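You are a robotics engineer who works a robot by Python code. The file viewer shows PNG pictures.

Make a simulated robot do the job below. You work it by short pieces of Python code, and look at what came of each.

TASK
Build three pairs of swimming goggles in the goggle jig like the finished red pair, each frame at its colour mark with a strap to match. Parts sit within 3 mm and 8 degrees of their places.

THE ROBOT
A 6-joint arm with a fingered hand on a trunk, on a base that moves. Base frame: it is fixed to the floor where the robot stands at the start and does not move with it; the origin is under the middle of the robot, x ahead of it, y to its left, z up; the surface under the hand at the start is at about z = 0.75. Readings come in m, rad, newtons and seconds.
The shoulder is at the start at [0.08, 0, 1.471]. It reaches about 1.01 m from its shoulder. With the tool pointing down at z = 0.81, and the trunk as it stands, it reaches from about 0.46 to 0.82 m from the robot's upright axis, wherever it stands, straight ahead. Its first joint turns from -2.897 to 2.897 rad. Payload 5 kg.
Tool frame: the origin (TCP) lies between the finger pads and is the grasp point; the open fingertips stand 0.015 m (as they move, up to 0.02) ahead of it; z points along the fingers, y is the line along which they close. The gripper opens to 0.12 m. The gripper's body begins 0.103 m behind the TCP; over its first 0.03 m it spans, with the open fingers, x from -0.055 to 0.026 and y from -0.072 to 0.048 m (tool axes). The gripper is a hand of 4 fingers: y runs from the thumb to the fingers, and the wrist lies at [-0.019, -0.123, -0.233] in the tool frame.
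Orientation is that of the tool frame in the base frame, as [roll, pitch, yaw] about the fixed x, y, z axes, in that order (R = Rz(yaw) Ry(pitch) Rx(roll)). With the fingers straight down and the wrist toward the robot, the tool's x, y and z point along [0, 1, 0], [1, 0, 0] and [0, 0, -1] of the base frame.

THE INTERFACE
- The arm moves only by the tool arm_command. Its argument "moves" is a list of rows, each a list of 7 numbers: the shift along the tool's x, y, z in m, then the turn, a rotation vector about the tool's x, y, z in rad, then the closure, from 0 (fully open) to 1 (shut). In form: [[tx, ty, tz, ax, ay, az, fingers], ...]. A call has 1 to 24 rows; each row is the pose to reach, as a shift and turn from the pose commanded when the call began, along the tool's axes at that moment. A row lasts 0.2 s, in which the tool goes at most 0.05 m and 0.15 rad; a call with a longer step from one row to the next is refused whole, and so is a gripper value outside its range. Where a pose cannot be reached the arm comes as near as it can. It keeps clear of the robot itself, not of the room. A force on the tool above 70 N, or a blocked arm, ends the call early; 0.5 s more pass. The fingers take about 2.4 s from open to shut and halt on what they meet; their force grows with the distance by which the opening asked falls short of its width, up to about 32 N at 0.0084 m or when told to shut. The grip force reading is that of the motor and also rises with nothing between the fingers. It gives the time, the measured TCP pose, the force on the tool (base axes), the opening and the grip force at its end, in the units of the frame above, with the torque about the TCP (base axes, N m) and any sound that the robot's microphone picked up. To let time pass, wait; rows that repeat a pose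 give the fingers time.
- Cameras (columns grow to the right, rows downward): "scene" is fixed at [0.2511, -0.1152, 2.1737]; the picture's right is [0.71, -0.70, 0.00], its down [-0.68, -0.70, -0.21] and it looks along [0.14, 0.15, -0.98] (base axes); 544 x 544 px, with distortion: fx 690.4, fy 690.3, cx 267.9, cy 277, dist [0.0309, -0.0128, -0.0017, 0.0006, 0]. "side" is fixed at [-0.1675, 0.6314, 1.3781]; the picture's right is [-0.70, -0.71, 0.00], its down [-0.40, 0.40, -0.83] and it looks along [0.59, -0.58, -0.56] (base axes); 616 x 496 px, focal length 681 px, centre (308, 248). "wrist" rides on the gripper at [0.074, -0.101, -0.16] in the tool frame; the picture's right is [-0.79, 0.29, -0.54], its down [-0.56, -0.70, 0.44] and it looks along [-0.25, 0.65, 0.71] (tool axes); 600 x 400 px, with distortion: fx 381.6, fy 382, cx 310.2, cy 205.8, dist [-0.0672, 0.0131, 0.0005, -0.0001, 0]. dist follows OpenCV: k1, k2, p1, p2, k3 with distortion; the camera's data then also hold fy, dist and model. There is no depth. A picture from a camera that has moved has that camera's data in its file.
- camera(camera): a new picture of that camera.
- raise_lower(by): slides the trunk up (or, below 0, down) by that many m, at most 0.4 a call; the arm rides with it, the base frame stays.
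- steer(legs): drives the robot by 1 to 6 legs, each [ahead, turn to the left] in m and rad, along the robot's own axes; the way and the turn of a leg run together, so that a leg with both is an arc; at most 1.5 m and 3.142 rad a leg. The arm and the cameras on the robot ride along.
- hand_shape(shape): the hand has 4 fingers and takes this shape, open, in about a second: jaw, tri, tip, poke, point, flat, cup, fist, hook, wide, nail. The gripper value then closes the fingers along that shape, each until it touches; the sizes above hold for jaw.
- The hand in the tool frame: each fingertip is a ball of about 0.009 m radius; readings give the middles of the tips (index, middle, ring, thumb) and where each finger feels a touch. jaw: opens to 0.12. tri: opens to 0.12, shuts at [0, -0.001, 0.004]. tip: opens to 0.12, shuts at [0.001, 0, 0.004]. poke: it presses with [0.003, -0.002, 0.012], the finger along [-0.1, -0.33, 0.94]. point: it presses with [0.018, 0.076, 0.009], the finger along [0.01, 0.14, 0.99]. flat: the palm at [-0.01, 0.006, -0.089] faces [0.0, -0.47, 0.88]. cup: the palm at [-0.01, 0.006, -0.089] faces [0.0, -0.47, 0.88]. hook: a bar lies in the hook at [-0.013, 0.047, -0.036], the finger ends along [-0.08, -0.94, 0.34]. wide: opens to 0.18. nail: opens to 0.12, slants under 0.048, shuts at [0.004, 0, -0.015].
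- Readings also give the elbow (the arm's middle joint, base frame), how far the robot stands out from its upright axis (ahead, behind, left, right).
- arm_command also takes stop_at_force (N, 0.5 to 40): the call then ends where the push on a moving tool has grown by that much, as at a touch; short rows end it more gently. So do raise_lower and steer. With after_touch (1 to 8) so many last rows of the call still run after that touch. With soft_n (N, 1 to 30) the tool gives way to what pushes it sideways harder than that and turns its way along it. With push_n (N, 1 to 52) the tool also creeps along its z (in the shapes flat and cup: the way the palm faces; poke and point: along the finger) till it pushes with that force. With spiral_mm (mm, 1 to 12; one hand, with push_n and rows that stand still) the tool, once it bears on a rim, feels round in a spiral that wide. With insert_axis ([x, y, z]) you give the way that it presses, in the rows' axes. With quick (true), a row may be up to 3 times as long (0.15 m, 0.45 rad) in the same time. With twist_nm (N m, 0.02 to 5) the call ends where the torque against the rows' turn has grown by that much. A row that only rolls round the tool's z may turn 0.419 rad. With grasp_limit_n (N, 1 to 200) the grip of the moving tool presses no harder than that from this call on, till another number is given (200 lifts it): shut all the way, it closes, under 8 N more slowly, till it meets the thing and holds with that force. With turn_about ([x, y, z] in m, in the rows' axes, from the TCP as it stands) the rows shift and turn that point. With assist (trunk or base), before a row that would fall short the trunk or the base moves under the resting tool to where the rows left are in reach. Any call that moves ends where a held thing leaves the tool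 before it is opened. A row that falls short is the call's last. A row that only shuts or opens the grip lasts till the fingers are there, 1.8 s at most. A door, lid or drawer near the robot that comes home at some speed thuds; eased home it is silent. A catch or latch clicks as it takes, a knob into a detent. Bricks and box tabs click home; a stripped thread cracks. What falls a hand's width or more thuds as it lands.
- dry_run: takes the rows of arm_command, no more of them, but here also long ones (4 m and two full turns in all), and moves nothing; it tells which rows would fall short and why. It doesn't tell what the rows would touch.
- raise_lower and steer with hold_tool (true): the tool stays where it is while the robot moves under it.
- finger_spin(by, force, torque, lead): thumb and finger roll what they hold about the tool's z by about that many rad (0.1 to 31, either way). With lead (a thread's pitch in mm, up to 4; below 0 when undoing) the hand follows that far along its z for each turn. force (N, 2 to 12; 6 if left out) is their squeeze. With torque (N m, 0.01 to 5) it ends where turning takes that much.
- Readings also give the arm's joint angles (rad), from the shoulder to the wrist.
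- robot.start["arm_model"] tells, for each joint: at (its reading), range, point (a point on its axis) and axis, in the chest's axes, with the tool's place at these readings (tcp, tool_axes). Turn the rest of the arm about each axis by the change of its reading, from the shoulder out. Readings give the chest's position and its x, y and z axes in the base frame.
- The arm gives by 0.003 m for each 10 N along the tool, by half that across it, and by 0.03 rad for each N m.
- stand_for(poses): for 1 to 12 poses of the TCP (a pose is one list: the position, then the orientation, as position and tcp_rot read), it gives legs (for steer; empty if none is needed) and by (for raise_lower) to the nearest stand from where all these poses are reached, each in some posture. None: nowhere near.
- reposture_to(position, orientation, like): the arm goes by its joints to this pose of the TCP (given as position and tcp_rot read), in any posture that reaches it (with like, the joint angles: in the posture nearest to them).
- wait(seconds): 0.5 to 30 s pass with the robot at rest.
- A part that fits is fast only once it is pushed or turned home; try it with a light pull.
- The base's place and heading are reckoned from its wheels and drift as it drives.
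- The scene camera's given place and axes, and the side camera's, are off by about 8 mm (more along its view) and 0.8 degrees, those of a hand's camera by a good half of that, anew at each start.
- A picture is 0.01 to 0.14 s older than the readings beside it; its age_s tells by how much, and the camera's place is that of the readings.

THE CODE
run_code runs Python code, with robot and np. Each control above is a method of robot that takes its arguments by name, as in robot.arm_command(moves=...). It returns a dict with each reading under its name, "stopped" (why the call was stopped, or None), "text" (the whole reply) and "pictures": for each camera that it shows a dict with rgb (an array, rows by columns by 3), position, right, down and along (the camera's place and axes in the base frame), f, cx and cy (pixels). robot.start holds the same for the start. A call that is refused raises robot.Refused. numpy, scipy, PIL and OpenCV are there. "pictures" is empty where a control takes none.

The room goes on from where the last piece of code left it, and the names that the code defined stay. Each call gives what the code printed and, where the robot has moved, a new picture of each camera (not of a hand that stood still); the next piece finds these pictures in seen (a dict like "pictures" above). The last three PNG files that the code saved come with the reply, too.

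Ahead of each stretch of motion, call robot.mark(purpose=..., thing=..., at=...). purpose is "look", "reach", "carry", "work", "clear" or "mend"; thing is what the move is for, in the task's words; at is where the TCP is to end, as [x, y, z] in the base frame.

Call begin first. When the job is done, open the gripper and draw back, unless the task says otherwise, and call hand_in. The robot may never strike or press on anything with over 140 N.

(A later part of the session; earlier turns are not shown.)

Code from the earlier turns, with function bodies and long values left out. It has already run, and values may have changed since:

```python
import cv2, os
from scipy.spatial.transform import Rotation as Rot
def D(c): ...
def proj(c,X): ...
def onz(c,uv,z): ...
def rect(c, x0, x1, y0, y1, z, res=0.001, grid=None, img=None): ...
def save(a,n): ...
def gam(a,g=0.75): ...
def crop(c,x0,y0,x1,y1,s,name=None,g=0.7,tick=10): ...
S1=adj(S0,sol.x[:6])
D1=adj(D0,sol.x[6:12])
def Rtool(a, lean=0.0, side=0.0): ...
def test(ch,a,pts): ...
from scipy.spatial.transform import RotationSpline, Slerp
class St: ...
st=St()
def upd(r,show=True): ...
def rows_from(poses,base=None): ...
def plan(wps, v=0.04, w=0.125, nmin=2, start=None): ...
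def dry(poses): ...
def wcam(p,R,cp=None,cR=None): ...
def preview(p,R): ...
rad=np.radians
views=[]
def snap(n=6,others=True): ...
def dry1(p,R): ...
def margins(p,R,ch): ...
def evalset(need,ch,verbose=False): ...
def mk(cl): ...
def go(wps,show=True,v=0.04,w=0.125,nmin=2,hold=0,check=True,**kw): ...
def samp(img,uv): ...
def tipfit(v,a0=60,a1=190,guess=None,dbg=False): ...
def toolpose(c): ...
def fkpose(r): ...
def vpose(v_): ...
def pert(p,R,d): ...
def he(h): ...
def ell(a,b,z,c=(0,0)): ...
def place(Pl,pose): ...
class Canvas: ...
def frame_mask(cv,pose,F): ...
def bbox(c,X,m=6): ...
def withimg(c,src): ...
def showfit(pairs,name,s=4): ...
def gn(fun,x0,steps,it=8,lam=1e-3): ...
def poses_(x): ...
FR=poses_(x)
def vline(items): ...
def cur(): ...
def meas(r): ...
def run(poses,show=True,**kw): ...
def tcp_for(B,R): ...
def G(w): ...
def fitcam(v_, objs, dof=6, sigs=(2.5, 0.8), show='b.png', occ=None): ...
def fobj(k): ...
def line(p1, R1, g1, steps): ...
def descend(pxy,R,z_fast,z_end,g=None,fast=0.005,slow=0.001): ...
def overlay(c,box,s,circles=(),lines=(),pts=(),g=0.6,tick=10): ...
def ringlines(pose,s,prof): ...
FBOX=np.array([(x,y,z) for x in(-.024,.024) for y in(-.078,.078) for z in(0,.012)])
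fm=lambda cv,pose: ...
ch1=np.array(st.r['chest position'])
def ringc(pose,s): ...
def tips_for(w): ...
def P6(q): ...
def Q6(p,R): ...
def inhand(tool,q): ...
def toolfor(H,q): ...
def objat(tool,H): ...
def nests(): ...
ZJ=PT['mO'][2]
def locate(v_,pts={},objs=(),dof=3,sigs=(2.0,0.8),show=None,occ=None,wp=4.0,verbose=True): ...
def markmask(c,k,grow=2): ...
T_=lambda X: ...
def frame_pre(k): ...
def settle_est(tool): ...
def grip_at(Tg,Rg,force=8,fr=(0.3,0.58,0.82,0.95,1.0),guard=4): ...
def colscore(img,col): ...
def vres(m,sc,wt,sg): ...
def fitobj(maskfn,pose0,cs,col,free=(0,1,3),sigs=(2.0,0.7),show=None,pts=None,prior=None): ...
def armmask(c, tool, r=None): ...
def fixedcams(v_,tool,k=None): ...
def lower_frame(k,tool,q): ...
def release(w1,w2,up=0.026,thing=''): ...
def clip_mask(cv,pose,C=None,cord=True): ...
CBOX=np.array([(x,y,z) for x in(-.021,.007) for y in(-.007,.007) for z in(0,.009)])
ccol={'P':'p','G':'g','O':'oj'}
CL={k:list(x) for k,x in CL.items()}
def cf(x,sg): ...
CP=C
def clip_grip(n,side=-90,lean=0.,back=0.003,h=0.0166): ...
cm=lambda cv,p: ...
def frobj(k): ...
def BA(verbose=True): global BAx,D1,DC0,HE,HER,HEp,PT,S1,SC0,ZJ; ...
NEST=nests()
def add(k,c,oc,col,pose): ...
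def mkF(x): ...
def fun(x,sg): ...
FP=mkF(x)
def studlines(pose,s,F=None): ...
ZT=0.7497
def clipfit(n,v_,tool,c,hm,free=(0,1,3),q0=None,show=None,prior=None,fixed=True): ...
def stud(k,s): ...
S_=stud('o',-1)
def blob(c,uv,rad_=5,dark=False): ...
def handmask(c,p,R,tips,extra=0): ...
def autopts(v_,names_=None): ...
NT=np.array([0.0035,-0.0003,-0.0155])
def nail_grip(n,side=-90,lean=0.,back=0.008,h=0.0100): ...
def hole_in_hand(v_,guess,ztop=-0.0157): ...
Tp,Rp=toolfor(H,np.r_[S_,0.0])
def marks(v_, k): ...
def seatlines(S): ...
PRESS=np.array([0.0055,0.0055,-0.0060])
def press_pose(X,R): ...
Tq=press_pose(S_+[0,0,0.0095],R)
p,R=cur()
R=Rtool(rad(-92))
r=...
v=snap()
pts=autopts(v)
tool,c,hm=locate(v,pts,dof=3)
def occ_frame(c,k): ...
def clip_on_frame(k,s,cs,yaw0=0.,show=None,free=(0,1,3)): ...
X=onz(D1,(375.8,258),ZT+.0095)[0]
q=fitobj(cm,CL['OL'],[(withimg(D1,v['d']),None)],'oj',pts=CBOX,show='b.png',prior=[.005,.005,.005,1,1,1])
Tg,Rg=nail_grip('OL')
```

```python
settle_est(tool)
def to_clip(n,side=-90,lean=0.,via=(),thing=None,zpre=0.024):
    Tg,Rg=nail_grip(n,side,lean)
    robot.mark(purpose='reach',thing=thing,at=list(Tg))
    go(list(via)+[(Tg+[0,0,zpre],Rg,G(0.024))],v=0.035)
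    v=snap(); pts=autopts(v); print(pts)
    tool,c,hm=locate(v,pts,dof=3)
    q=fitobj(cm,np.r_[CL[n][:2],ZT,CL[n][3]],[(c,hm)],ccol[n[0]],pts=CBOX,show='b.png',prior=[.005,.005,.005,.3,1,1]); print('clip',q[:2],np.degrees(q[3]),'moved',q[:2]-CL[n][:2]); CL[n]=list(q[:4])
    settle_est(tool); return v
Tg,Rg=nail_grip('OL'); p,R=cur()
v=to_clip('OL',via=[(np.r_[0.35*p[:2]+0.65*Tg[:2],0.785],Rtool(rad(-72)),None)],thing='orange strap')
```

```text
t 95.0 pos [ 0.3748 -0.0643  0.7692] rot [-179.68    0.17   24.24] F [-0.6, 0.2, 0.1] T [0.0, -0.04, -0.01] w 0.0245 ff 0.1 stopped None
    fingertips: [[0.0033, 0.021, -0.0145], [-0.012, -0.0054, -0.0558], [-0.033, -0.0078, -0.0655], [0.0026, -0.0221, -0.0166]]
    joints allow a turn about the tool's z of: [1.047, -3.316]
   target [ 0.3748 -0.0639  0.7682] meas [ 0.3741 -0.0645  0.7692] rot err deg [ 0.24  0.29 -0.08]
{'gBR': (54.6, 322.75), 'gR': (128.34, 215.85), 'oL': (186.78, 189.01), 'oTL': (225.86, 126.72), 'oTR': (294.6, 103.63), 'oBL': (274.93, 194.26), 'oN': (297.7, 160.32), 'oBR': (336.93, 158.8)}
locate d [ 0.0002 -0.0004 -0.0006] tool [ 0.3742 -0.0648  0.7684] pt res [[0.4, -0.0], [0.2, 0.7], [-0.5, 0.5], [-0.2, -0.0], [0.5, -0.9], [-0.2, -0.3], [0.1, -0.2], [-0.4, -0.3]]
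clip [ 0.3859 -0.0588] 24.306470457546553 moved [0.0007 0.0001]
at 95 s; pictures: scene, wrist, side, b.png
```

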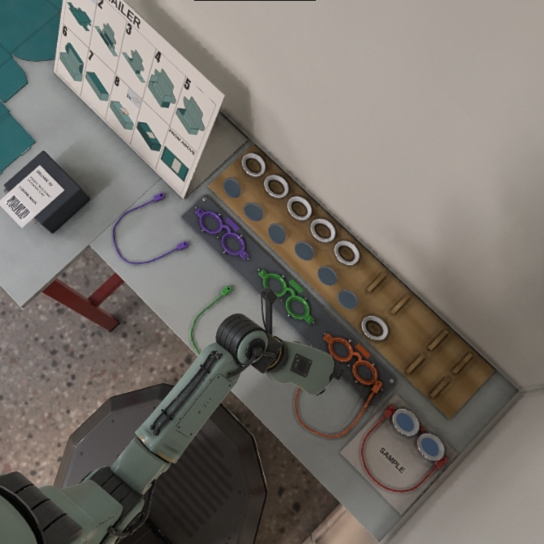

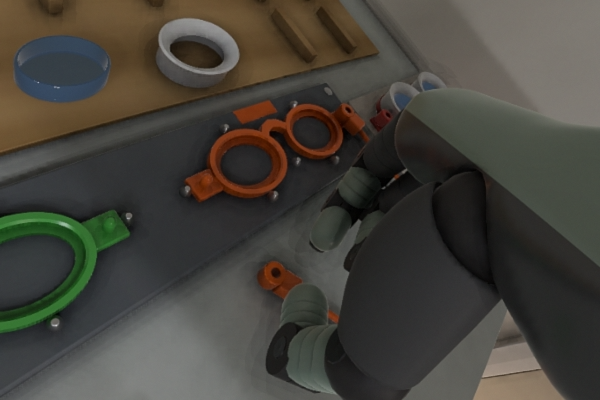

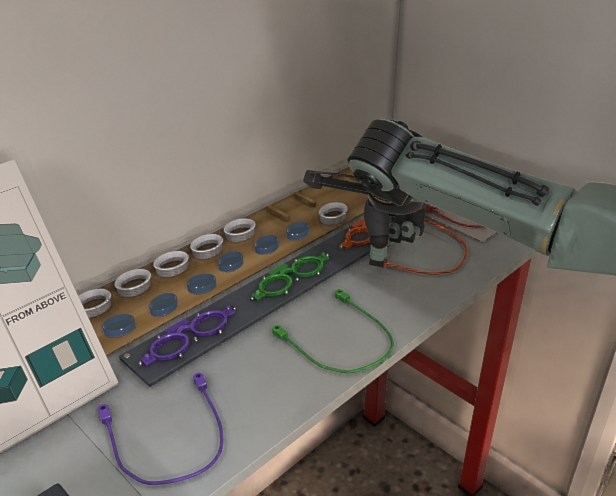

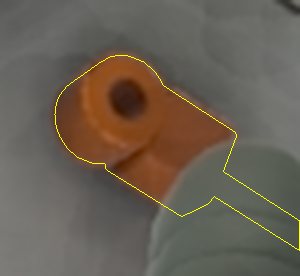

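```python
def refit_frame(k,v_,extra_occ=(),fixed=True,show=None):
    cs=[(v_['c'],np.maximum(v_['hm'],markmask(v_['c'],k)))]+(fixedcams(v_,v_['tool'],k) if fixed else [])
    out=[]
    for c,m in cs:
        m=m.copy()
        for X,r_ in extra_occ:
            u=proj(c,X); cv2.circle(m,(int(u[0]),int(u[1])),int(r_*c['f']/np.linalg.norm(X-c['position'])),1,-1)
        out.append((c,m))
    q=fitobj(fm,np.r_[FR[k][:2],ZJ,FR[k][3]],out,{'o':'oj'}.get(k,k),pts=FBOX,show=show); print('frame',k,'rel nest',(q[:4]-NEST[k]).round(4),'change',(q[:2]-FR[k][:2]).round(4)); FR[k]=list(q[:4])
def clipocc(k,s): return [(stud(k,s)+[dx,0,0.004],0.011) for dx in(0,-0.012,-0.024,-0.036)]
refit_frame('o',v,clipocc('o',-1))
HOLE=np.array([0.0115,-0.0019,-0.0154])
def pick_clip(n,side=-90,lean=0.):
    Tg,Rg=nail_grip(n,side,lean)
    r=run(descend(Tg,Rg,Tg[2]+0.0045,Tg[2]-0.003,fast=0.005),stop_at_force=2.0)
    p,R=cur(); 
    if abs(p[2]-Tg[2])>0.0025: raise RuntimeError('touch height off: %.4f'%(p[2]-Tg[2]))
    st.est=(np.r_[Tg[:2],p[2]],Rg); p,R=cur()
    r=run([(p,R,1.0)]*2,grasp_limit_n=8,push_n=3)
    if not 0.005<r['gripper_width']<0.011: raise RuntimeError('bad grip')
    st.est=(np.r_[Tg[:2],cur()[0][2]-0.0015],Rg)
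def carry_clip(n,side=-90,lean=0.,yaw=0.,thing=None,mid=None):
    k=n[0].lower(); s=1 if n[1]=='L' else -1; S=stud(k,s)
    Rp=Rtool(rad(side)+FR[k][3]+yaw,0,lean)
    hole=HOLE if side<0 else np.array([NT[0]-0.008,HOLE[1],HOLE[2]])
    Tp=S+[0,0,0.0095]-Rp@hole
    robot.mark(purpose='carry',thing=thing,at=list(Tp))
    p,R=cur(); Rm=Slerp([0,1],Rot.from_matrix([R,Rp]))(0.6).as_matrix()
    go([(p+[0,0,0.010],R,1),(np.r_[p[:2]*0.7+Tp[:2]*0.3,Tp[2]+0.015],Rm,1),(Tp+[0,0,0.0135],Rp,1)],v=0.022)
    v=snap(); return v,S
def measure_clip(v,n,S,guess=(302,259.5),usefr=True):
    k=n[0].lower(); s=1 if n[1]=='L' else -1
    pts=autopts(v); p,R=vpose(v); c=withimg(wcam(p,R,HEp,HER),v['w'])
    occ=np.zeros((400,600),np.uint8); cv2.circle(occ,(300,265),26,1,-1); occ=np.maximum(occ,markmask(c,k,4))
    for X,r_ in clipocc(k,-s):
        u=proj(c,X); cv2.circle(occ,(int(u[0]),int(u[1])),int(r_*382/np.linalg.norm(X-c['position'])),1,-1)
    tool,c,hm=locate(v,pts,[frobj(k)] if usefr else [],dof=3,occ=occ,wp=3)
    u,Xh=hole_in_hand(v,guess,HOLE[2]); Xw=tool[0]+tool[1]@Xh; print(list(pts),u,Xh,'offset',(Xw-S))
    save(overlay(c,(220,190,370,330),7,(),studlines(FR[k],s)+[ell(.006,.006,Xw[2],Xw[:2]),ell(.006,.006,Xw[2]-.0095,Xw[:2]),place(ell(.0273,.0212,.006,(0,s*.033)),FR[k])],pts=[PT[n_] for n_ in pts],g=0.55),'a.png')
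    settle_est(tool); return Xw-S
pick_clip('OL'); v,S_=carry_clip('OL',thing='orange strap'); off=measure_clip(v,'OL',S_)
```

```text
frame o rel nest [ 0.0005 -0.0003  0.      0.0176] change [-0.0001 -0.0008]
t 97.8 pos [ 0.3758 -0.0636  0.7435] rot [-179.97    0.23   24.06] F [0.6, 0.0, 2.2] T [-0.01, -0.02, 0.02] w 0.0245 ff 0.1 stopped stopped in row 12: the force on the tool changed by as much as was asked; the commanded pose now lies on the row's line, as far along as the tool got
    fingertips: [[0.0033, 0.021, -0.0145], [-0.012, -0.0054, -0.0558], [-0.033, -0.0078, -0.0655], [0.0026, -0.0221, -0.0166]]
    touch: [[0.0088, 0.0156, -0.006], -, -, -]
    joints allow a turn about the tool's z of: [1.571, -4.014]
    stopped in row 12: the force on the tool changed by as much as was asked; the commanded pose now lies on the row's line, as far along as the tool got
   target [ 0.3755 -0.0638  0.7412] meas [ 0.3759 -0.0643  0.7443] rot err deg [-0.04  0.16 -0.18]
t 100.3 pos [ 0.3751 -0.0637  0.7443] rot [179.97   0.23  24.06] F [-0.3, -0.8, 2.7] T [-0.05, -0.08, 0.02] w 0.0089 ff 7.8 stopped None
    mean force: [-0.28, -0.53, 3.22]
    fingertips: [[0.0063, 0.0116, -0.0158], [-0.0102, -0.0025, -0.0683], [-0.0324, -0.0053, -0.0773], [0.0035, -0.0153, -0.017]]
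    touch: [[0.0052, 0.0068, -0.0119], -, -, [0.0036, -0.0074, -0.0158]]
    joints allow a turn about the tool's z of: [1.745, -4.014]
   target [ 0.3755 -0.0638  0.7443] meas [ 0.3751 -0.0639  0.7439] rot err deg [-0.04  0.19 -0.2 ]
t 102.0 pos [ 0.4355 -0.0567  0.7665] rot [179.85   0.17   0.97] F [0.4, 0.4, -1.2] T [-0.03, 0.02, 0.01] w 0.0087 ff 7.9 stopped None
    fingertips: [[0.0058, 0.0115, -0.0154], [-0.0114, -0.0029, -0.07], [-0.0329, -0.0058, -0.077], [0.0035, -0.0153, -0.017]]
    touch: [[0.0034, 0.0052, -0.0135], -, -, [0.0032, -0.0068, -0.0154]]
    joints allow a turn about the tool's z of: [1.396, -4.363]
   target [ 0.4344 -0.0564  0.7668] meas [ 0.4348 -0.0568  0.7668] rot err deg [-0.12  0.11  0.04]
locate d [ 0.0006 -0.0004  0.    ] tool [ 0.435  -0.0572  0.767 ] pt res [[-0.4, 1.3], [0.8, 0.8], [0.4, 1.0]]
['oTL', 'oTR', 'oR'] [302.1831 258.2423] [ 0.0117 -0.0009 -0.0154] offset [ 0.0009 -0.0017  0.0231]
at 102 s; pictures: scene, wrist, side, a.png
```

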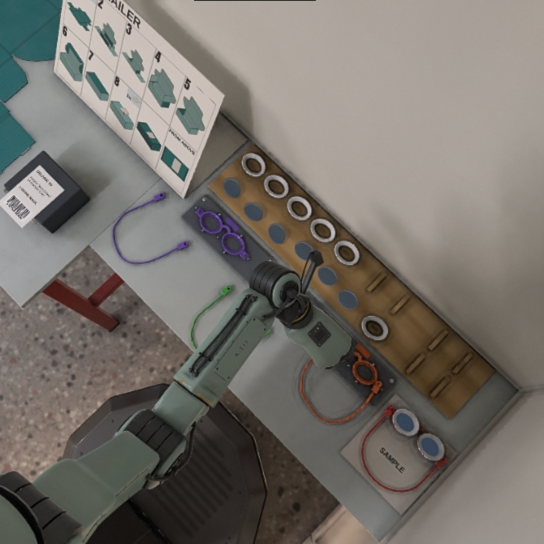

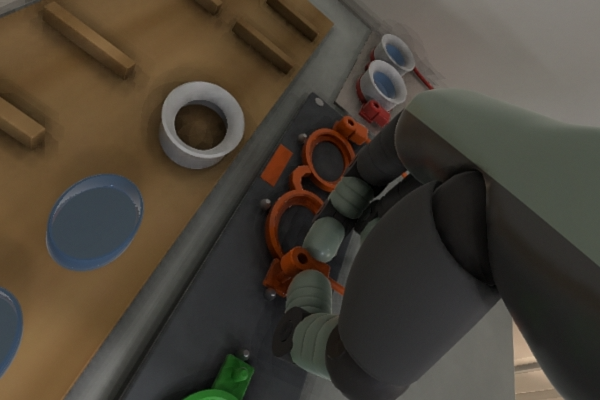

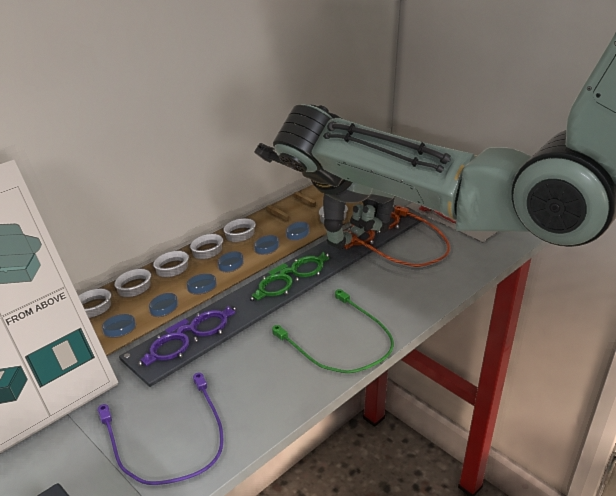

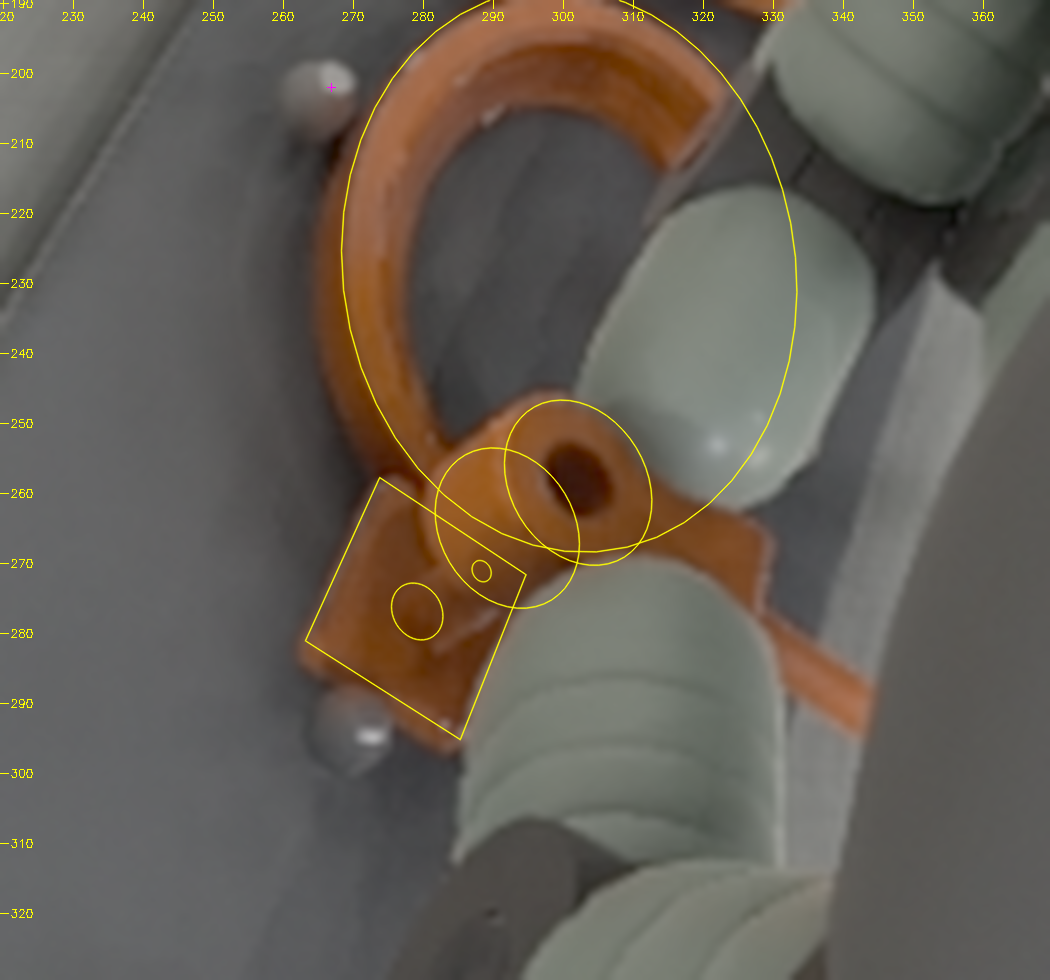

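```python
def seat_clip(off,S,thing,tilt=0.):
    p,R=cur(); tgt=p[:2]-off[:2]; zs=p[2]-(off[2]-0.0095)   # TCP height with the clip fully down
    r=run(descend(tgt,R,p[2]-0.0025,zs+0.001,fast=0.0013,slow=0.0012),stop_at_force=3.5)
    p,_=cur(); print('stopped %.4f above the seat'%(p[2]-zs))
    if r['stopped'] is None or p[2]-zs>0.0065: raise RuntimeError('not on the stud')
    p=np.r_[tgt,p[2]]; st.est=(p,R)
    Tq=press_pose(S+[0,0,0.0095],R)
    robot.mark(purpose='work',thing=thing,at=list(Tq))
    zt=Tq[2]+0.0085
    r=run([(p,R,G(0.013)),(p+[0,0,0.0005],R,G(0.017)),(p+[0,0,0.006],R,G(0.017)),(np.r_[p[:2]*.85+Tq[:2]*.15,zt-0.001],R,G(0.017)),(np.r_[p[:2]*.4+Tq[:2]*.6,zt],R,G(0.008)),(np.r_[Tq[:2],zt],R,1.0),(np.r_[Tq[:2],zt-0.002],R,1.0)])
    p=cur()[0]; st.est=(np.r_[Tq[:2],p[2]],R); p=cur()[0]
    r=run([(p,R,1.0)]*9,push_n=15)
    st.est=(np.r_[Tq[:2],cur()[0][2]-0.006],R)
    return r
r=seat_clip(off,S_,'orange strap')
```

```text
t 104.7 pos [ 0.4335 -0.0547  0.758 ] rot [179.85   0.06   1.09] F [1.6, -0.6, 1.3] T [0.0, -0.04, -0.02] w 0.0087 ff 7.6 stopped stopped in row 11: the force on the tool changed by as much as was asked; the commanded pose now lies on the row's line, as far along as the tool got
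    fingertips: [[0.0058, 0.0115, -0.0154], [-0.0114, -0.0029, -0.07], [-0.0329, -0.0058, -0.077], [0.0035, -0.0153, -0.017]]
    touch: [[0.0051, 0.0053, -0.0125], -, -, [0.0031, -0.0068, -0.0164]]
    joints allow a turn about the tool's z of: [1.396, -4.363]
    stopped in row 11: the force on the tool changed by as much as was asked; the commanded pose now lies on the row's line, as far along as the tool got
   target [ 0.4341 -0.0555  0.7544] meas [ 0.4331 -0.0538  0.7583] rot err deg [-0.08 -0.02  0.06]
stopped 0.0050 above the seat
t 107.2 pos [ 0.4406 -0.0482  0.7689] rot [179.85   0.17   1.09] F [0.5, -0.9, 0.0] T [0.0, 0.01, -0.02] w 0.0013 ff 0.2 stopped None
    fingertips: [[0.0052, 0.0089, -0.0133], [-0.0116, -0.0044, -0.0558], [-0.0334, -0.0088, -0.0649], [0.0018, -0.0104, -0.0176]]
    joints allow a turn about the tool's z of: [1.396, -4.363]
   target [ 0.4402 -0.0489  0.7692] meas [ 0.4399 -0.0477  0.7692] rot err deg [-0.08  0.08  0.09]
t 109.2 pos [ 0.441  -0.0495  0.765 ] rot [179.56  -0.46   0.8 ] F [-2.7, -4.2, 14.7] T [-0.1, -0.14, -0.04] w 0.0 ff 8.1 stopped None
    mean force: [-2.45, -3.29, 12.27]
    fingertips: [[0.0058, 0.0053, -0.0163], [-0.0116, -0.0034, -0.0693], [-0.033, -0.0047, -0.0783], [0.0039, -0.009, -0.0166]]
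    touch: [[0.0079, 0.0046, -0.0093], -, -, -]
    joints allow a turn about the tool's z of: [1.396, -4.363]
    heard: snap
   target [ 0.4402 -0.0489  0.7692] meas [ 0.44   -0.0492  0.7645] rot err deg [-0.37 -0.51 -0.17]
at 109 s; pictures: scene, wrist, side
```

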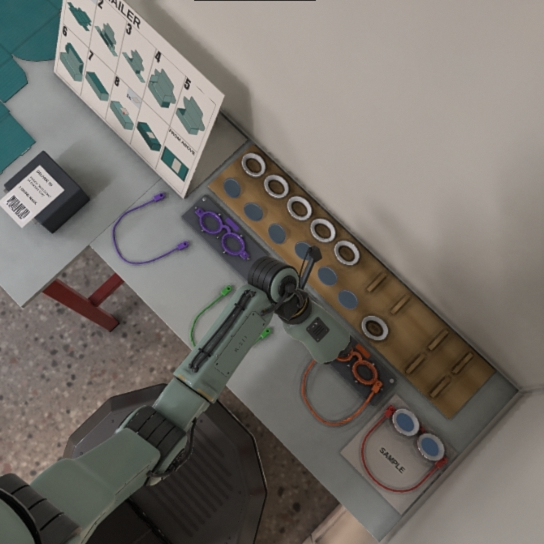

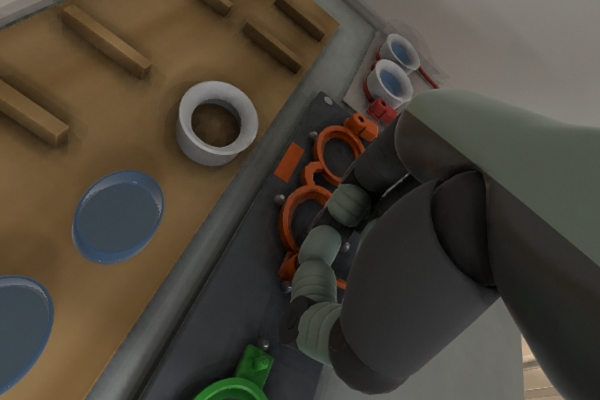

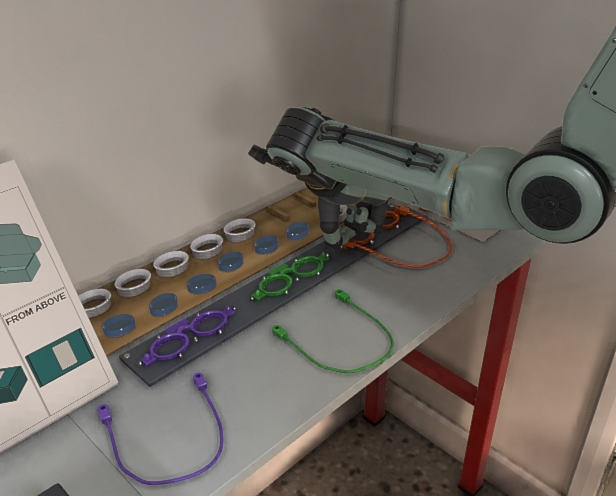

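```python
def leave(n,side=-90):
    p,R=cur(); Tg,Rg=nail_grip(n,side)
    return [(p+[0,0,0.016],R,G(0.003)),(np.r_[0.6*p[:2]+0.4*Tg[:2],0.787],Slerp([0,1],Rot.from_matrix([R,Rg]))(0.4).as_matrix(),G(0.016))]
v=to_clip('GR',via=leave('GR'),thing='green strap')
refit_frame('g',v); refit_frame('o',v,clipocc('o',1)+clipocc('o',-1))
cs=[(v['c'],v['hm'])]+fixedcams(v,v['tool'],'o')
for s in(1,-1):
    q=clip_on_frame('o',s,cs,0.,'a.png' if s>0 else 'c.png'); print(s,q[:3]-stud('o',s),np.degrees(q[3]))
```

```text
t 111.1 pos [0.3574 0.0452 0.7666] rot [179.79   0.29  -3.84] F [0.6, 0.0, -0.2] T [0.02, -0.01, 0.01] w 0.0237 ff 0.0 stopped None
    fingertips: [[0.0038, 0.0216, -0.0139], [-0.0104, -0.0046, -0.0557], [-0.0325, -0.0081, -0.0663], [0.0027, -0.0221, -0.015]]
    joints allow a turn about the tool's z of: [0.349, -4.014]
   target [0.3566 0.0437 0.7682] meas [0.3573 0.0452 0.767 ] rot err deg [-0.23  0.25 -0.27]
{'gTR': (106.4, 148.3), 'gBL': (127.44, 325.47), 'gN': (142.72, 244.23), 'gBR': (198.28, 204.17), 'gR': (194.95, 121.74), 'oTL': (213.44, 34.43), 'oN': (274.41, 47.71), 'oBR': (298.33, 39.39)}
locate d [-0.0006  0.0005  0.0004] tool [0.3564 0.0453 0.7678] pt res [[0.1, 1.2], [0.5, -0.4], [0.6, 0.7], [-0.2, -0.0], [-0.2, 0.4], [-0.2, -0.5], [-0.6, -0.9], [-0.7, -1.6]]
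clip [0.3691 0.0442] -2.012686880250108 moved [0.001  0.0009]
frame g rel nest [ 0.0001 -0.0011  0.     -0.0062] change [-0.  0.]
frame o rel nest [ 0.0002 -0.0003  0.      0.009 ] change [-0.0002 -0.    ]
1 [-0.0005 -0.0016  0.    ] 13.319045375550575
-1 [-0.0009 -0.0017  0.    ] 7.37135598820193
at 111 s; pictures: scene, wrist, side, b.png, a.png, c.png
```

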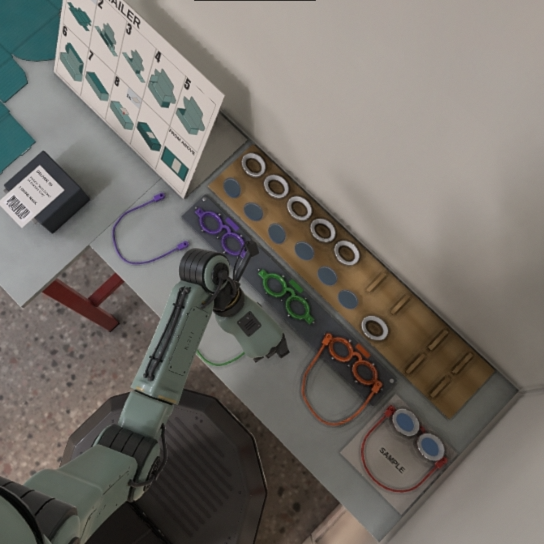

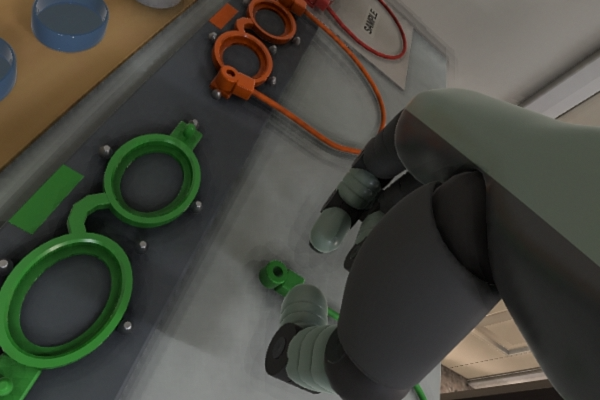

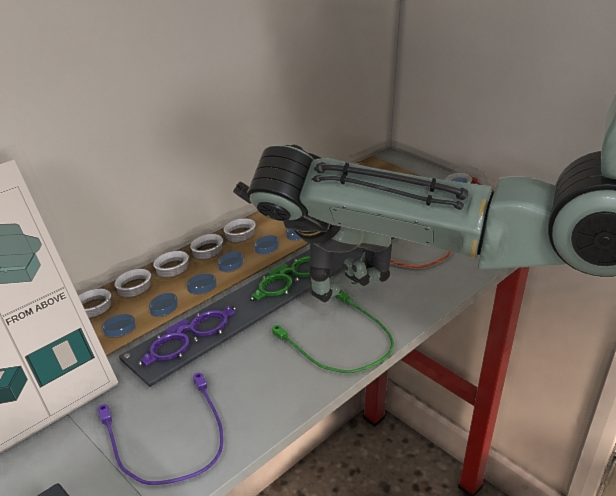

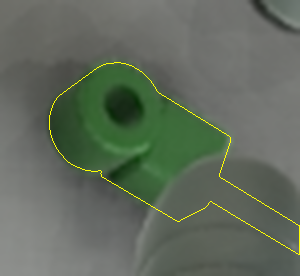

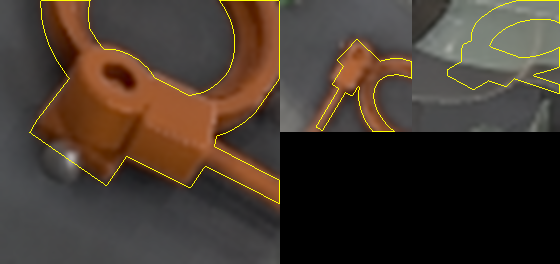

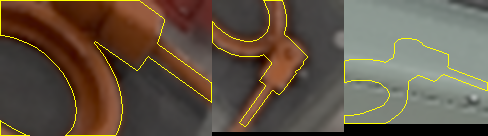

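```python
save(gam(rect(withimg(S1,v['s']),0.28,0.50,-0.41,0.0,0.762,0.0003,0.05)),'a.png')
save(gam(rect(v['c'],0.28,0.50,-0.41,0.0,0.763,0.0003,0.05)),'b.png')
```

```text
at 111 s; pictures: a.png, b.png
```

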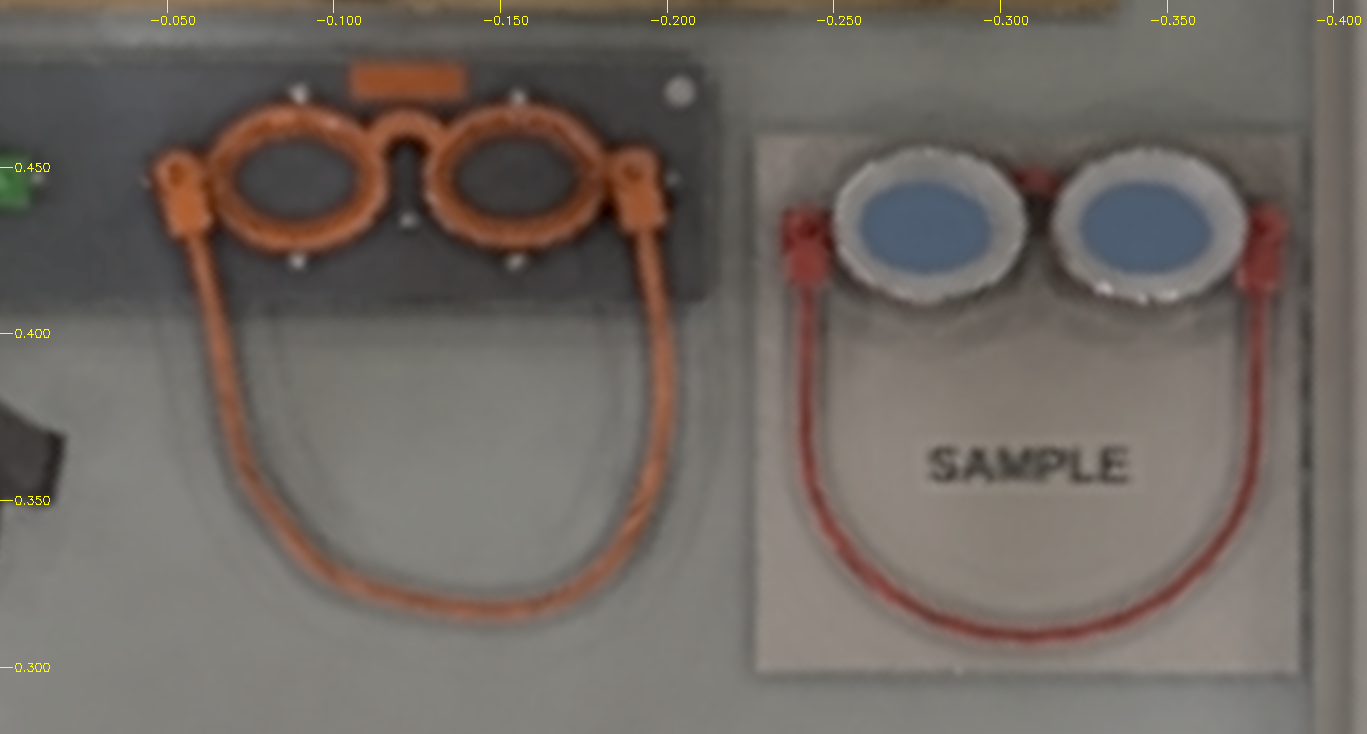

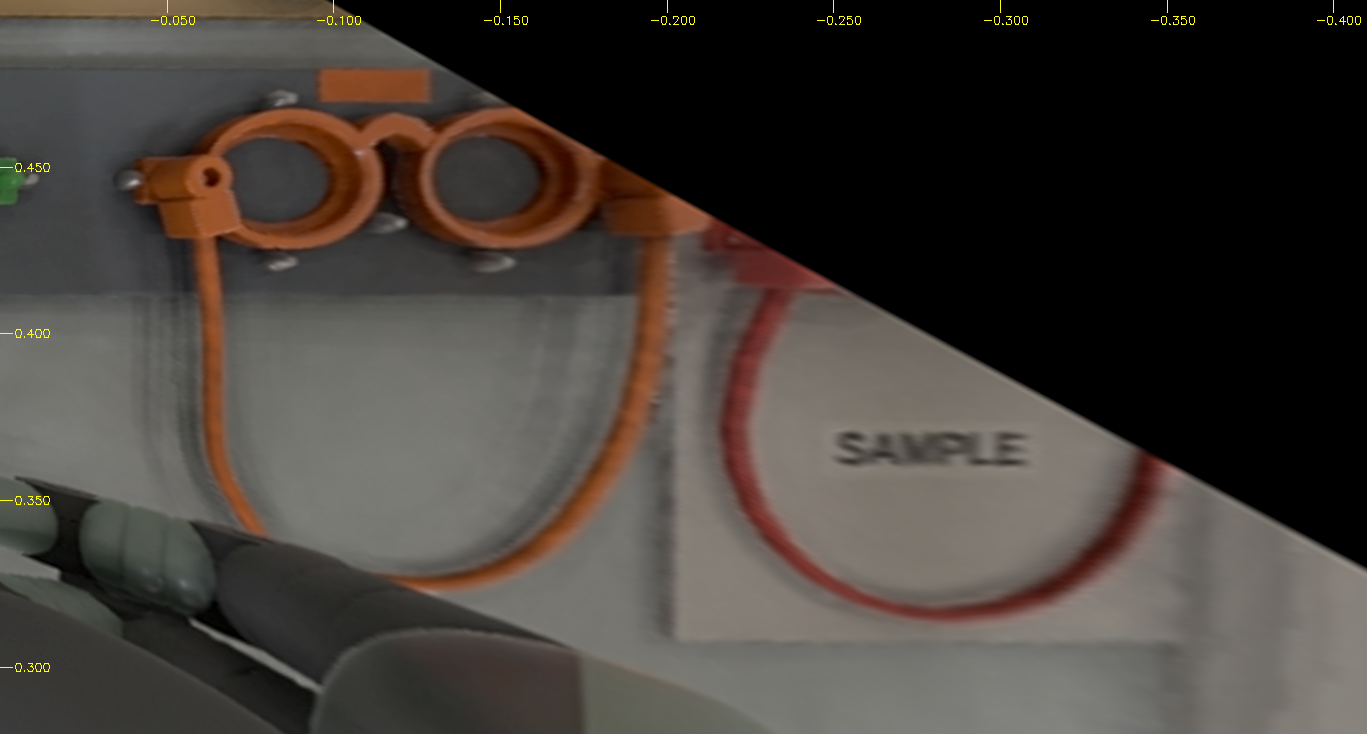

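```python
ims=[]
for v_ in views[-4:]:
    print(v_['r']['t'])
    ims.append(gam(rect(withimg(S1,v_['s']),0.37,0.47,-0.225,-0.15,0.765,0.0002)))
    if v_['r']['t']>94:
        q=clip_on_frame('o',-1,[(withimg(S1,v_['s']),None)],0.15); print(q[:2]-stud('o',-1)[:2],np.degrees(q[3]))
save(np.hstack(ims),'a.png')
```

```text
93.2
95.0
[-0.002  -0.0002] 11.125468719372071
102.0
[-0.0014 -0.0006] 9.234484182705092
111.1
[-0.0018 -0.0003] 9.284456024919775
at 111 s; pictures: a.png
```

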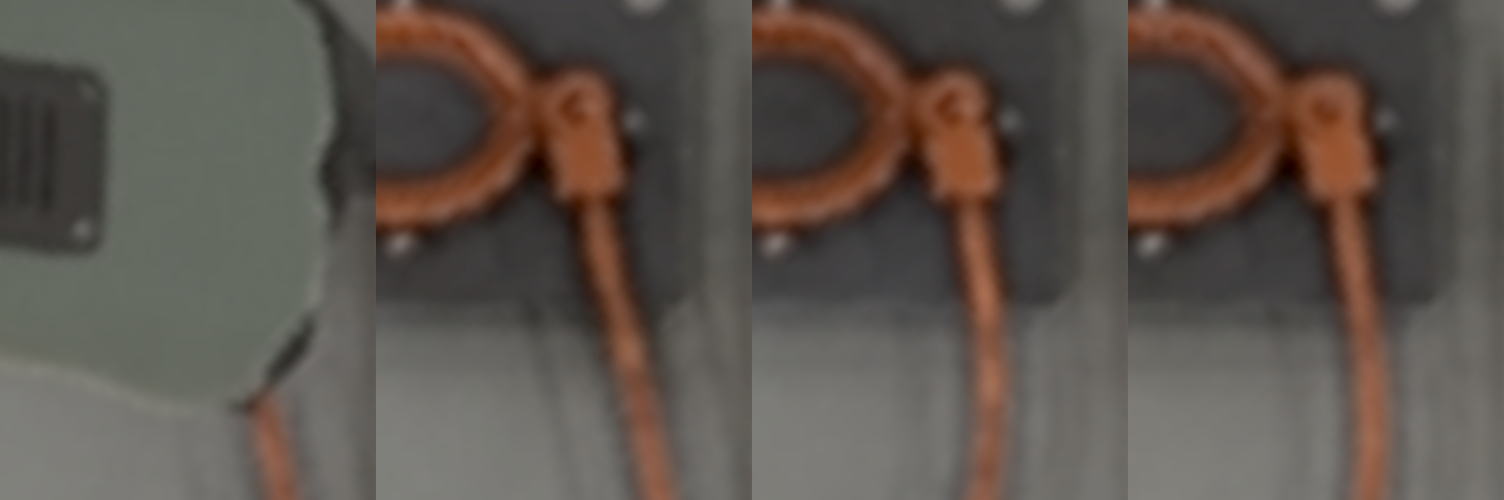

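```python
pick_clip('GR'); v,S_=carry_clip('GR',thing='green strap'); off=measure_clip(v,'GR',S_)
def held_yaw(v_,n,show='b.png'):
    tool=v_['tool']; u,Xh=hole_in_hand(v_,(302,259.5),HOLE[2]); k=n[0].lower()
    X=tool[0]+tool[1]@(Xh+[0,0,0.0095])
    hm=v_['hm'].copy(); hm[:,:308]=1
    q=fitobj(cm,np.r_[X,0.],[(v_['c'],hm)],ccol[n[0]],free=(3,),pts=np.r_[CBOX,[[-.03,0,0]]],show=show,prior=[1,1,1,.5,1,1]); print('held clip yaw',np.degrees(q[3])); return q[3]
held_yaw(v,'GR')
```

```text
t 113.7 pos [0.3577 0.0427 0.7435] rot [-179.91    0.06   -2.18] F [-0.4, 0.4, 0.4] T [-0.02, 0.01, 0.03] w 0.0249 ff 0.1 stopped stopped in row 11: the force on the tool changed by as much as was asked; the commanded pose now lies on the row's line, as far along as the tool got
    fingertips: [[0.0044, 0.0205, -0.0151], [-0.0104, -0.0046, -0.0557], [-0.0325, -0.0081, -0.0663], [0.0027, -0.0221, -0.015]]
    touch: [[0.0086, 0.0167, -0.0061], -, -, -]
    joints allow a turn about the tool's z of: [0.524, -4.363]
    stopped in row 11: the force on the tool changed by as much as was asked; the commanded pose now lies on the row's line, as far along as the tool got
   target [0.3576 0.0443 0.7412] meas [0.3577 0.0437 0.7443] rot err deg [ 0.06  0.01 -0.18]
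t 116.0 pos [0.3581 0.0425 0.7431] rot [-180.02   -0.06   -2.23] F [-1.3, 0.4, 3.4] T [-0.07, -0.04, 0.02] w 0.007 ff 8.3 stopped None
    mean force: [0.22, 0.0, 4.1]
    fingertips: [[0.0051, 0.0116, -0.0144], [-0.0116, -0.0022, -0.0683], [-0.0335, -0.0063, -0.0768], [0.0032, -0.0152, -0.0169]]
    touch: [[0.0053, 0.0059, -0.011], -, -, [0.0018, -0.008, -0.0148]]
    joints allow a turn about the tool's z of: [0.698, -4.363]
   target [0.3576 0.0443 0.7443] meas [0.358  0.0435 0.7438] rot err deg [-0.02 -0.06 -0.22]
t 117.7 pos [ 0.4343 -0.0035  0.7657] rot [-179.97    0.17   -0.46] F [-0.8, 0.5, 0.2] T [0.02, -0.01, -0.01] w 0.0067 ff 8.2 stopped None
    fingertips: [[0.0051, 0.0116, -0.0144], [-0.0116, -0.002, -0.0693], [-0.0332, -0.0053, -0.0774], [0.0017, -0.0158, -0.0164]]
    touch: [[0.0043, 0.004, -0.0145], -, -, [0.0021, -0.008, -0.017]]
    joints allow a turn about the tool's z of: [1.222, -4.538]
   target [ 0.4347 -0.003   0.7668] meas [ 0.4348 -0.0024  0.7662] rot err deg [ 0.12  0.16 -0.01]
locate d [-0.0009 -0.0009 -0.0019] tool [ 0.4341 -0.0031  0.7646] pt res [[0.2, 0.9], [0.6, 1.8], [0.9, 0.5], [1.5, 0.2]]
['gTR', 'gR', 'oTL', 'oTR'] [303.0476 261.4101] [ 0.0107 -0.0022 -0.0154] offset [-0.0014  0.0001  0.0207]
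held clip yaw 3.574576797619207
at 118 s; pictures: scene, wrist, side, a.png, b.png
```

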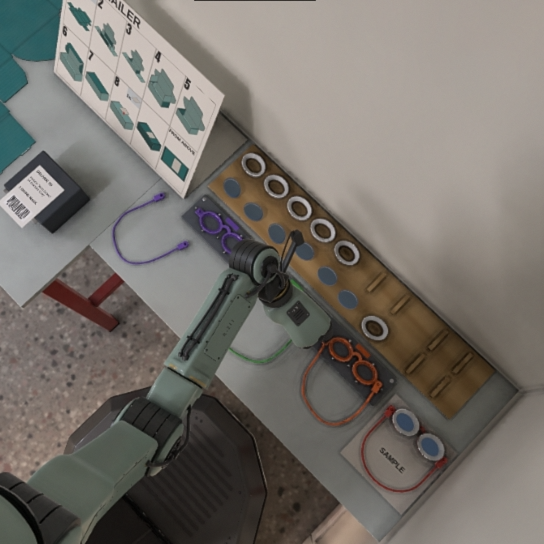

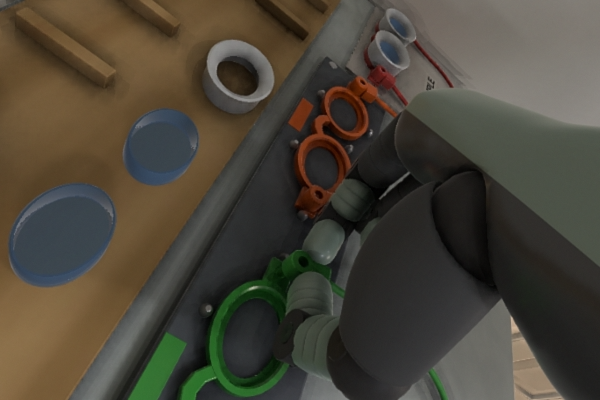

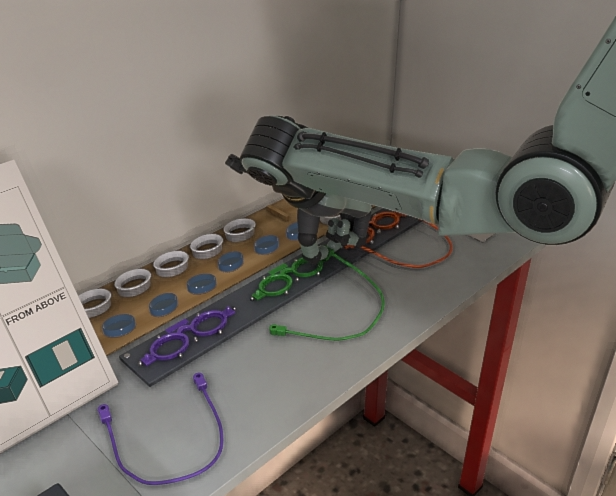

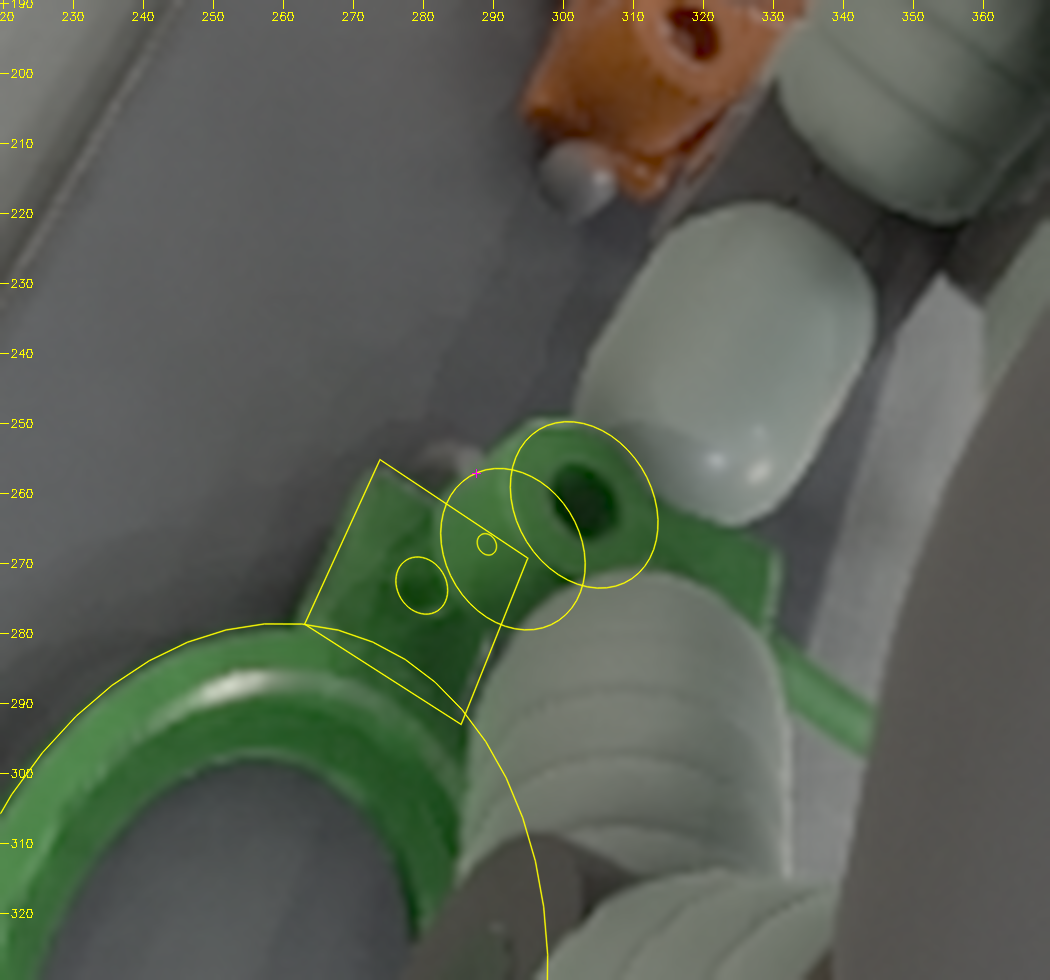

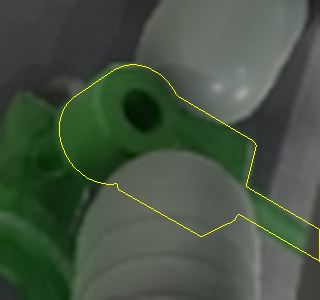

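```python
def locate(v_,pts={},objs=(),dof=6,sigs=(2.0,0.8),show=None,occ=None,wp=2.0,verbose=True):
    p,R=vpose(v_); src=v_['w']; hm=handmask(src,p,R,v_['tips'])
    if occ is not None: hm=np.maximum(hm,occ)
    def cam(d):
        pp,RR=pert(p,R,np.r_[d,np.zeros(6-len(d))]); return withimg(wcam(pp,RR,HEp,HER),src)
    its=[]
    for fn,col,X in objs:
        b=bbox(cam(np.zeros(6)),X,10)
        if b[2]-b[0]<4 or b[3]-b[1]<4: continue
        its.append((fn,b,(colscore(src['rgbf'],col) if isinstance(col,str) else col(src))[b[1]:b[3],b[0]:b[2]],1.-hm[b[1]:b[3],b[0]:b[2]]))
    X=np.array([PT[n] for n in pts]); U=np.array(list(pts.values()),float)
    def f(d,sig):
        c=cam(d); out=[]
        for fn,b,sc,wt in its:
            cv=Canvas(c,b); out.append(0.6*vres(cv.down(fn(cv)),sc,wt,sig))
        if len(pts):
            e=((proj(c,X)-U)*wp).ravel(); out.append(e/np.sqrt(1+(e/2.5)**2)**.5)
        return np.concatenate(out+[d/np.array([.0006,.0006,.0005,.0015,.0015,.0015])[:len(d)]])
    d=np.zeros(dof)
    for sg in sigs: d,c_=gn(lambda d:f(d,sg),d,[.0003,.0003,.0003,.002,.002,.002][:dof],5)
    c=cam(d); tool=pert(p,R,np.r_[d,np.zeros(6-len(d))]); v_['c']=c; v_['tool']=tool; v_['hm']=handmask(src,p,R,v_['tips'])
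    if verbose: print('locate d',d,'tool',tool[0],'pt res',(proj(c,X)-U).round(1).tolist() if len(pts) else '')
    if show and its: showfit([(Canvas(c,b),fn(Canvas(c,b))) for fn,b,sc,wt in its],show)
    return tool,c,hm
def measure_clip(v,n,S,guess=(302,259.5),usefr=True):
    k=n[0].lower(); s=1 if n[1]=='L' else -1
    pts=autopts(v); pts.pop(k+n[1],None); p,R=vpose(v); c=withimg(wcam(p,R,HEp,HER),v['w'])
    occ=np.zeros((400,600),np.uint8); cv2.circle(occ,(int(guess[0])-2,int(guess[1])+5),26,1,-1); occ=np.maximum(occ,markmask(c,k,4))
    for X,r_ in clipocc(k,-s):
        u=proj(c,X); cv2.circle(occ,(int(u[0]),int(u[1])),int(r_*382/np.linalg.norm(X-c['position'])),1,-1)
    tool,c,hm=locate(v,pts,[frobj(k)] if usefr else [],occ=occ)
    u,Xh=hole_in_hand(v,guess,HOLE[2]); Xw=tool[0]+tool[1]@Xh; print(list(pts),u,Xh,'offset',(Xw-S))
    save(overlay(c,(220,190,370,330),7,(),studlines(FR[k],s)+[ell(.006,.006,Xw[2],Xw[:2]),ell(.006,.006,Xw[2]-.0095,Xw[:2]),place(ell(.0273,.0212,.006,(0,s*.033)),FR[k])],pts=[PT[n_] for n_ in pts],g=0.55),'a.png')
    settle_est(tool); return Xw-S
off=measure_clip(v,'GR',S_)
```

```text
locate d [-0.0007 -0.0006 -0.001  -0.0001  0.0001 -0.003 ] tool [ 0.4344 -0.0028  0.7656] pt res [[0.4, 1.4], [0.2, 1.1], [0.7, 0.7]]
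['gTR', 'oTL', 'oTR'] [303.0476 261.4101] [ 0.0107 -0.0022 -0.0154] offset [-0.0011  0.0004  0.0217]
at 118 s; pictures: a.png
```

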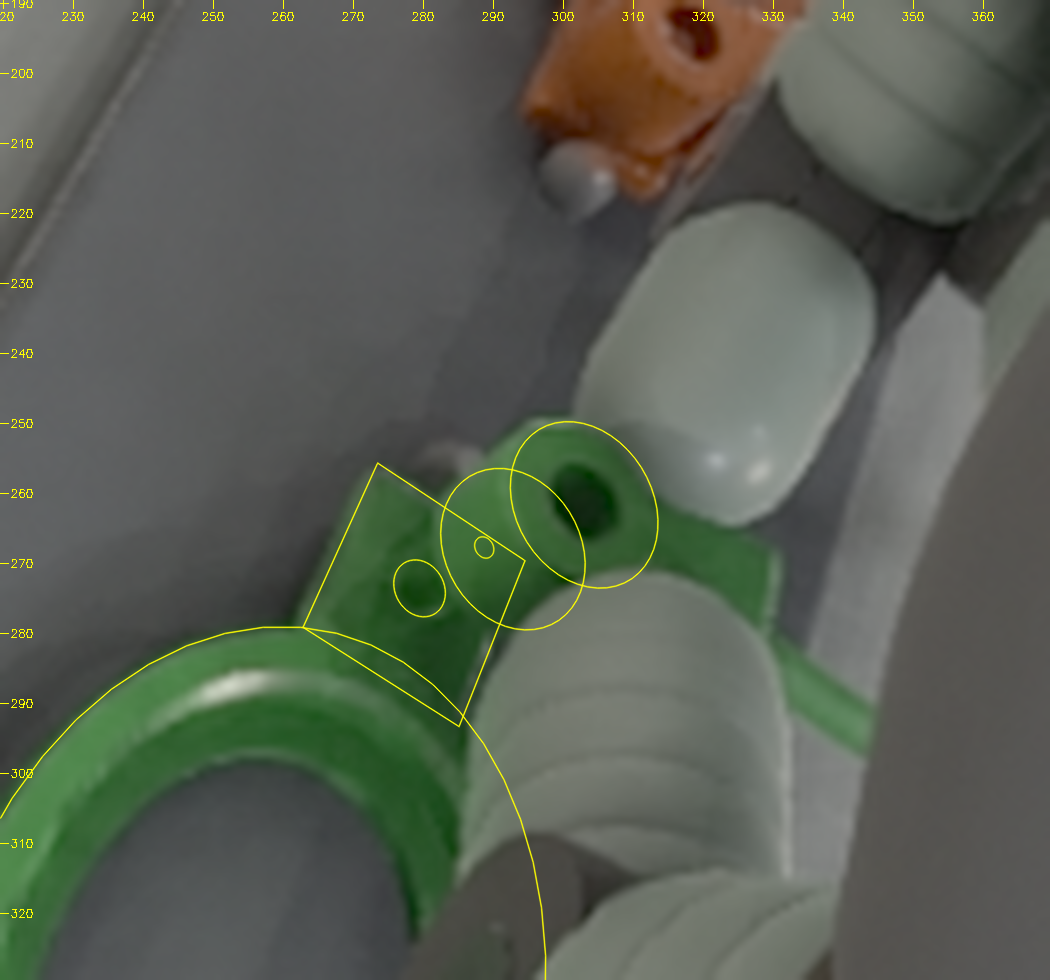

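```python
def onto_stud(off,dyaw=0.,hole=None):
    p,R=cur(); hole=HOLE if hole is None else hole
    R2=Rot.from_rotvec([0,0,dyaw]).as_matrix()@R
    tgt=(p+R@hole-R2@hole)[:2]-off[:2]; zs=p[2]-(off[2]-0.0095)
    r=run(descend(tgt,R2,p[2]-0.0025,zs+0.001,fast=0.0013,slow=0.0012),stop_at_force=3.5)
    p,_=cur(); print('stopped %.4f above the seat'%(p[2]-zs))
    if r['stopped'] is None or p[2]-zs>0.0068: raise RuntimeError('not on the stud')
    st.est=(np.r_[tgt,p[2]],R2)
def high_grip(S,thing,fwd=0.003,zg=0.7628,force=12):
    p,R=cur(); ph=np.r_[p[0]+fwd,p[1],zg]
    robot.mark(purpose='work',thing=thing,at=list(ph-[0,0,0.005]))
    r=run([(p,R,G(0.0135)),(p*.5+ph*.5,R,G(0.0135)),(ph,R,G(0.0135)),(ph,R,1.0),(ph,R,1.0)],grasp_limit_n=force)
    st.est=(ph,R); return r
onto_stud(off,rad(-3.5))
r=high_grip(S_,'green strap')
v=snap(); pts=autopts(v); pts.pop('gR',None); tool,c,hm=locate(v,pts)
save(np.hstack([overlay(c,(260,210,370,320),7,(),seatlines(S_),g=0.55),overlay(withimg(D1,v['d']),(295,230,350,285),14,(),seatlines(S_))]),'a.png')
```

```text
t 119.9 pos [ 0.4359 -0.0015  0.7577] rot [-179.85    0.06   -3.9 ] F [-0.2, -0.2, 2.5] T [0.01, -0.04, 0.01] w 0.0061 ff 7.7 stopped None
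    fingertips: [[0.0054, 0.0099, -0.0146], [-0.0116, -0.002, -0.0693], [-0.0332, -0.0053, -0.0774], [0.0017, -0.0158, -0.0164]]
    touch: [[0.0032, 0.0042, -0.013], -, -, [0.0025, -0.0101, -0.014]]
    joints allow a turn about the tool's z of: [1.222, -4.538]
   target [ 0.4354 -0.0025  0.7544] meas [ 0.4356 -0.002   0.7576] rot err deg [ 0.07  0.01 -0.08]
stopped 0.0042 above the seat
Traceback (most recent call last):
  File "code75", line 15, in <module>
    onto_stud(off,rad(-3.5))
    ~~~~~~~~~^^^^^^^^^^^^^^^
  File "code75", line 8, in onto_stud
    if r['stopped'] is None or p[2]-zs>0.0068: raise RuntimeError('not on the stud')
                                               ^^^^^^^^^^^^^^^^^^^^^^^^^^^^^^^^^^^^^
RuntimeError: not on the stud
at 120 s; pictures: scene, wrist, side
```

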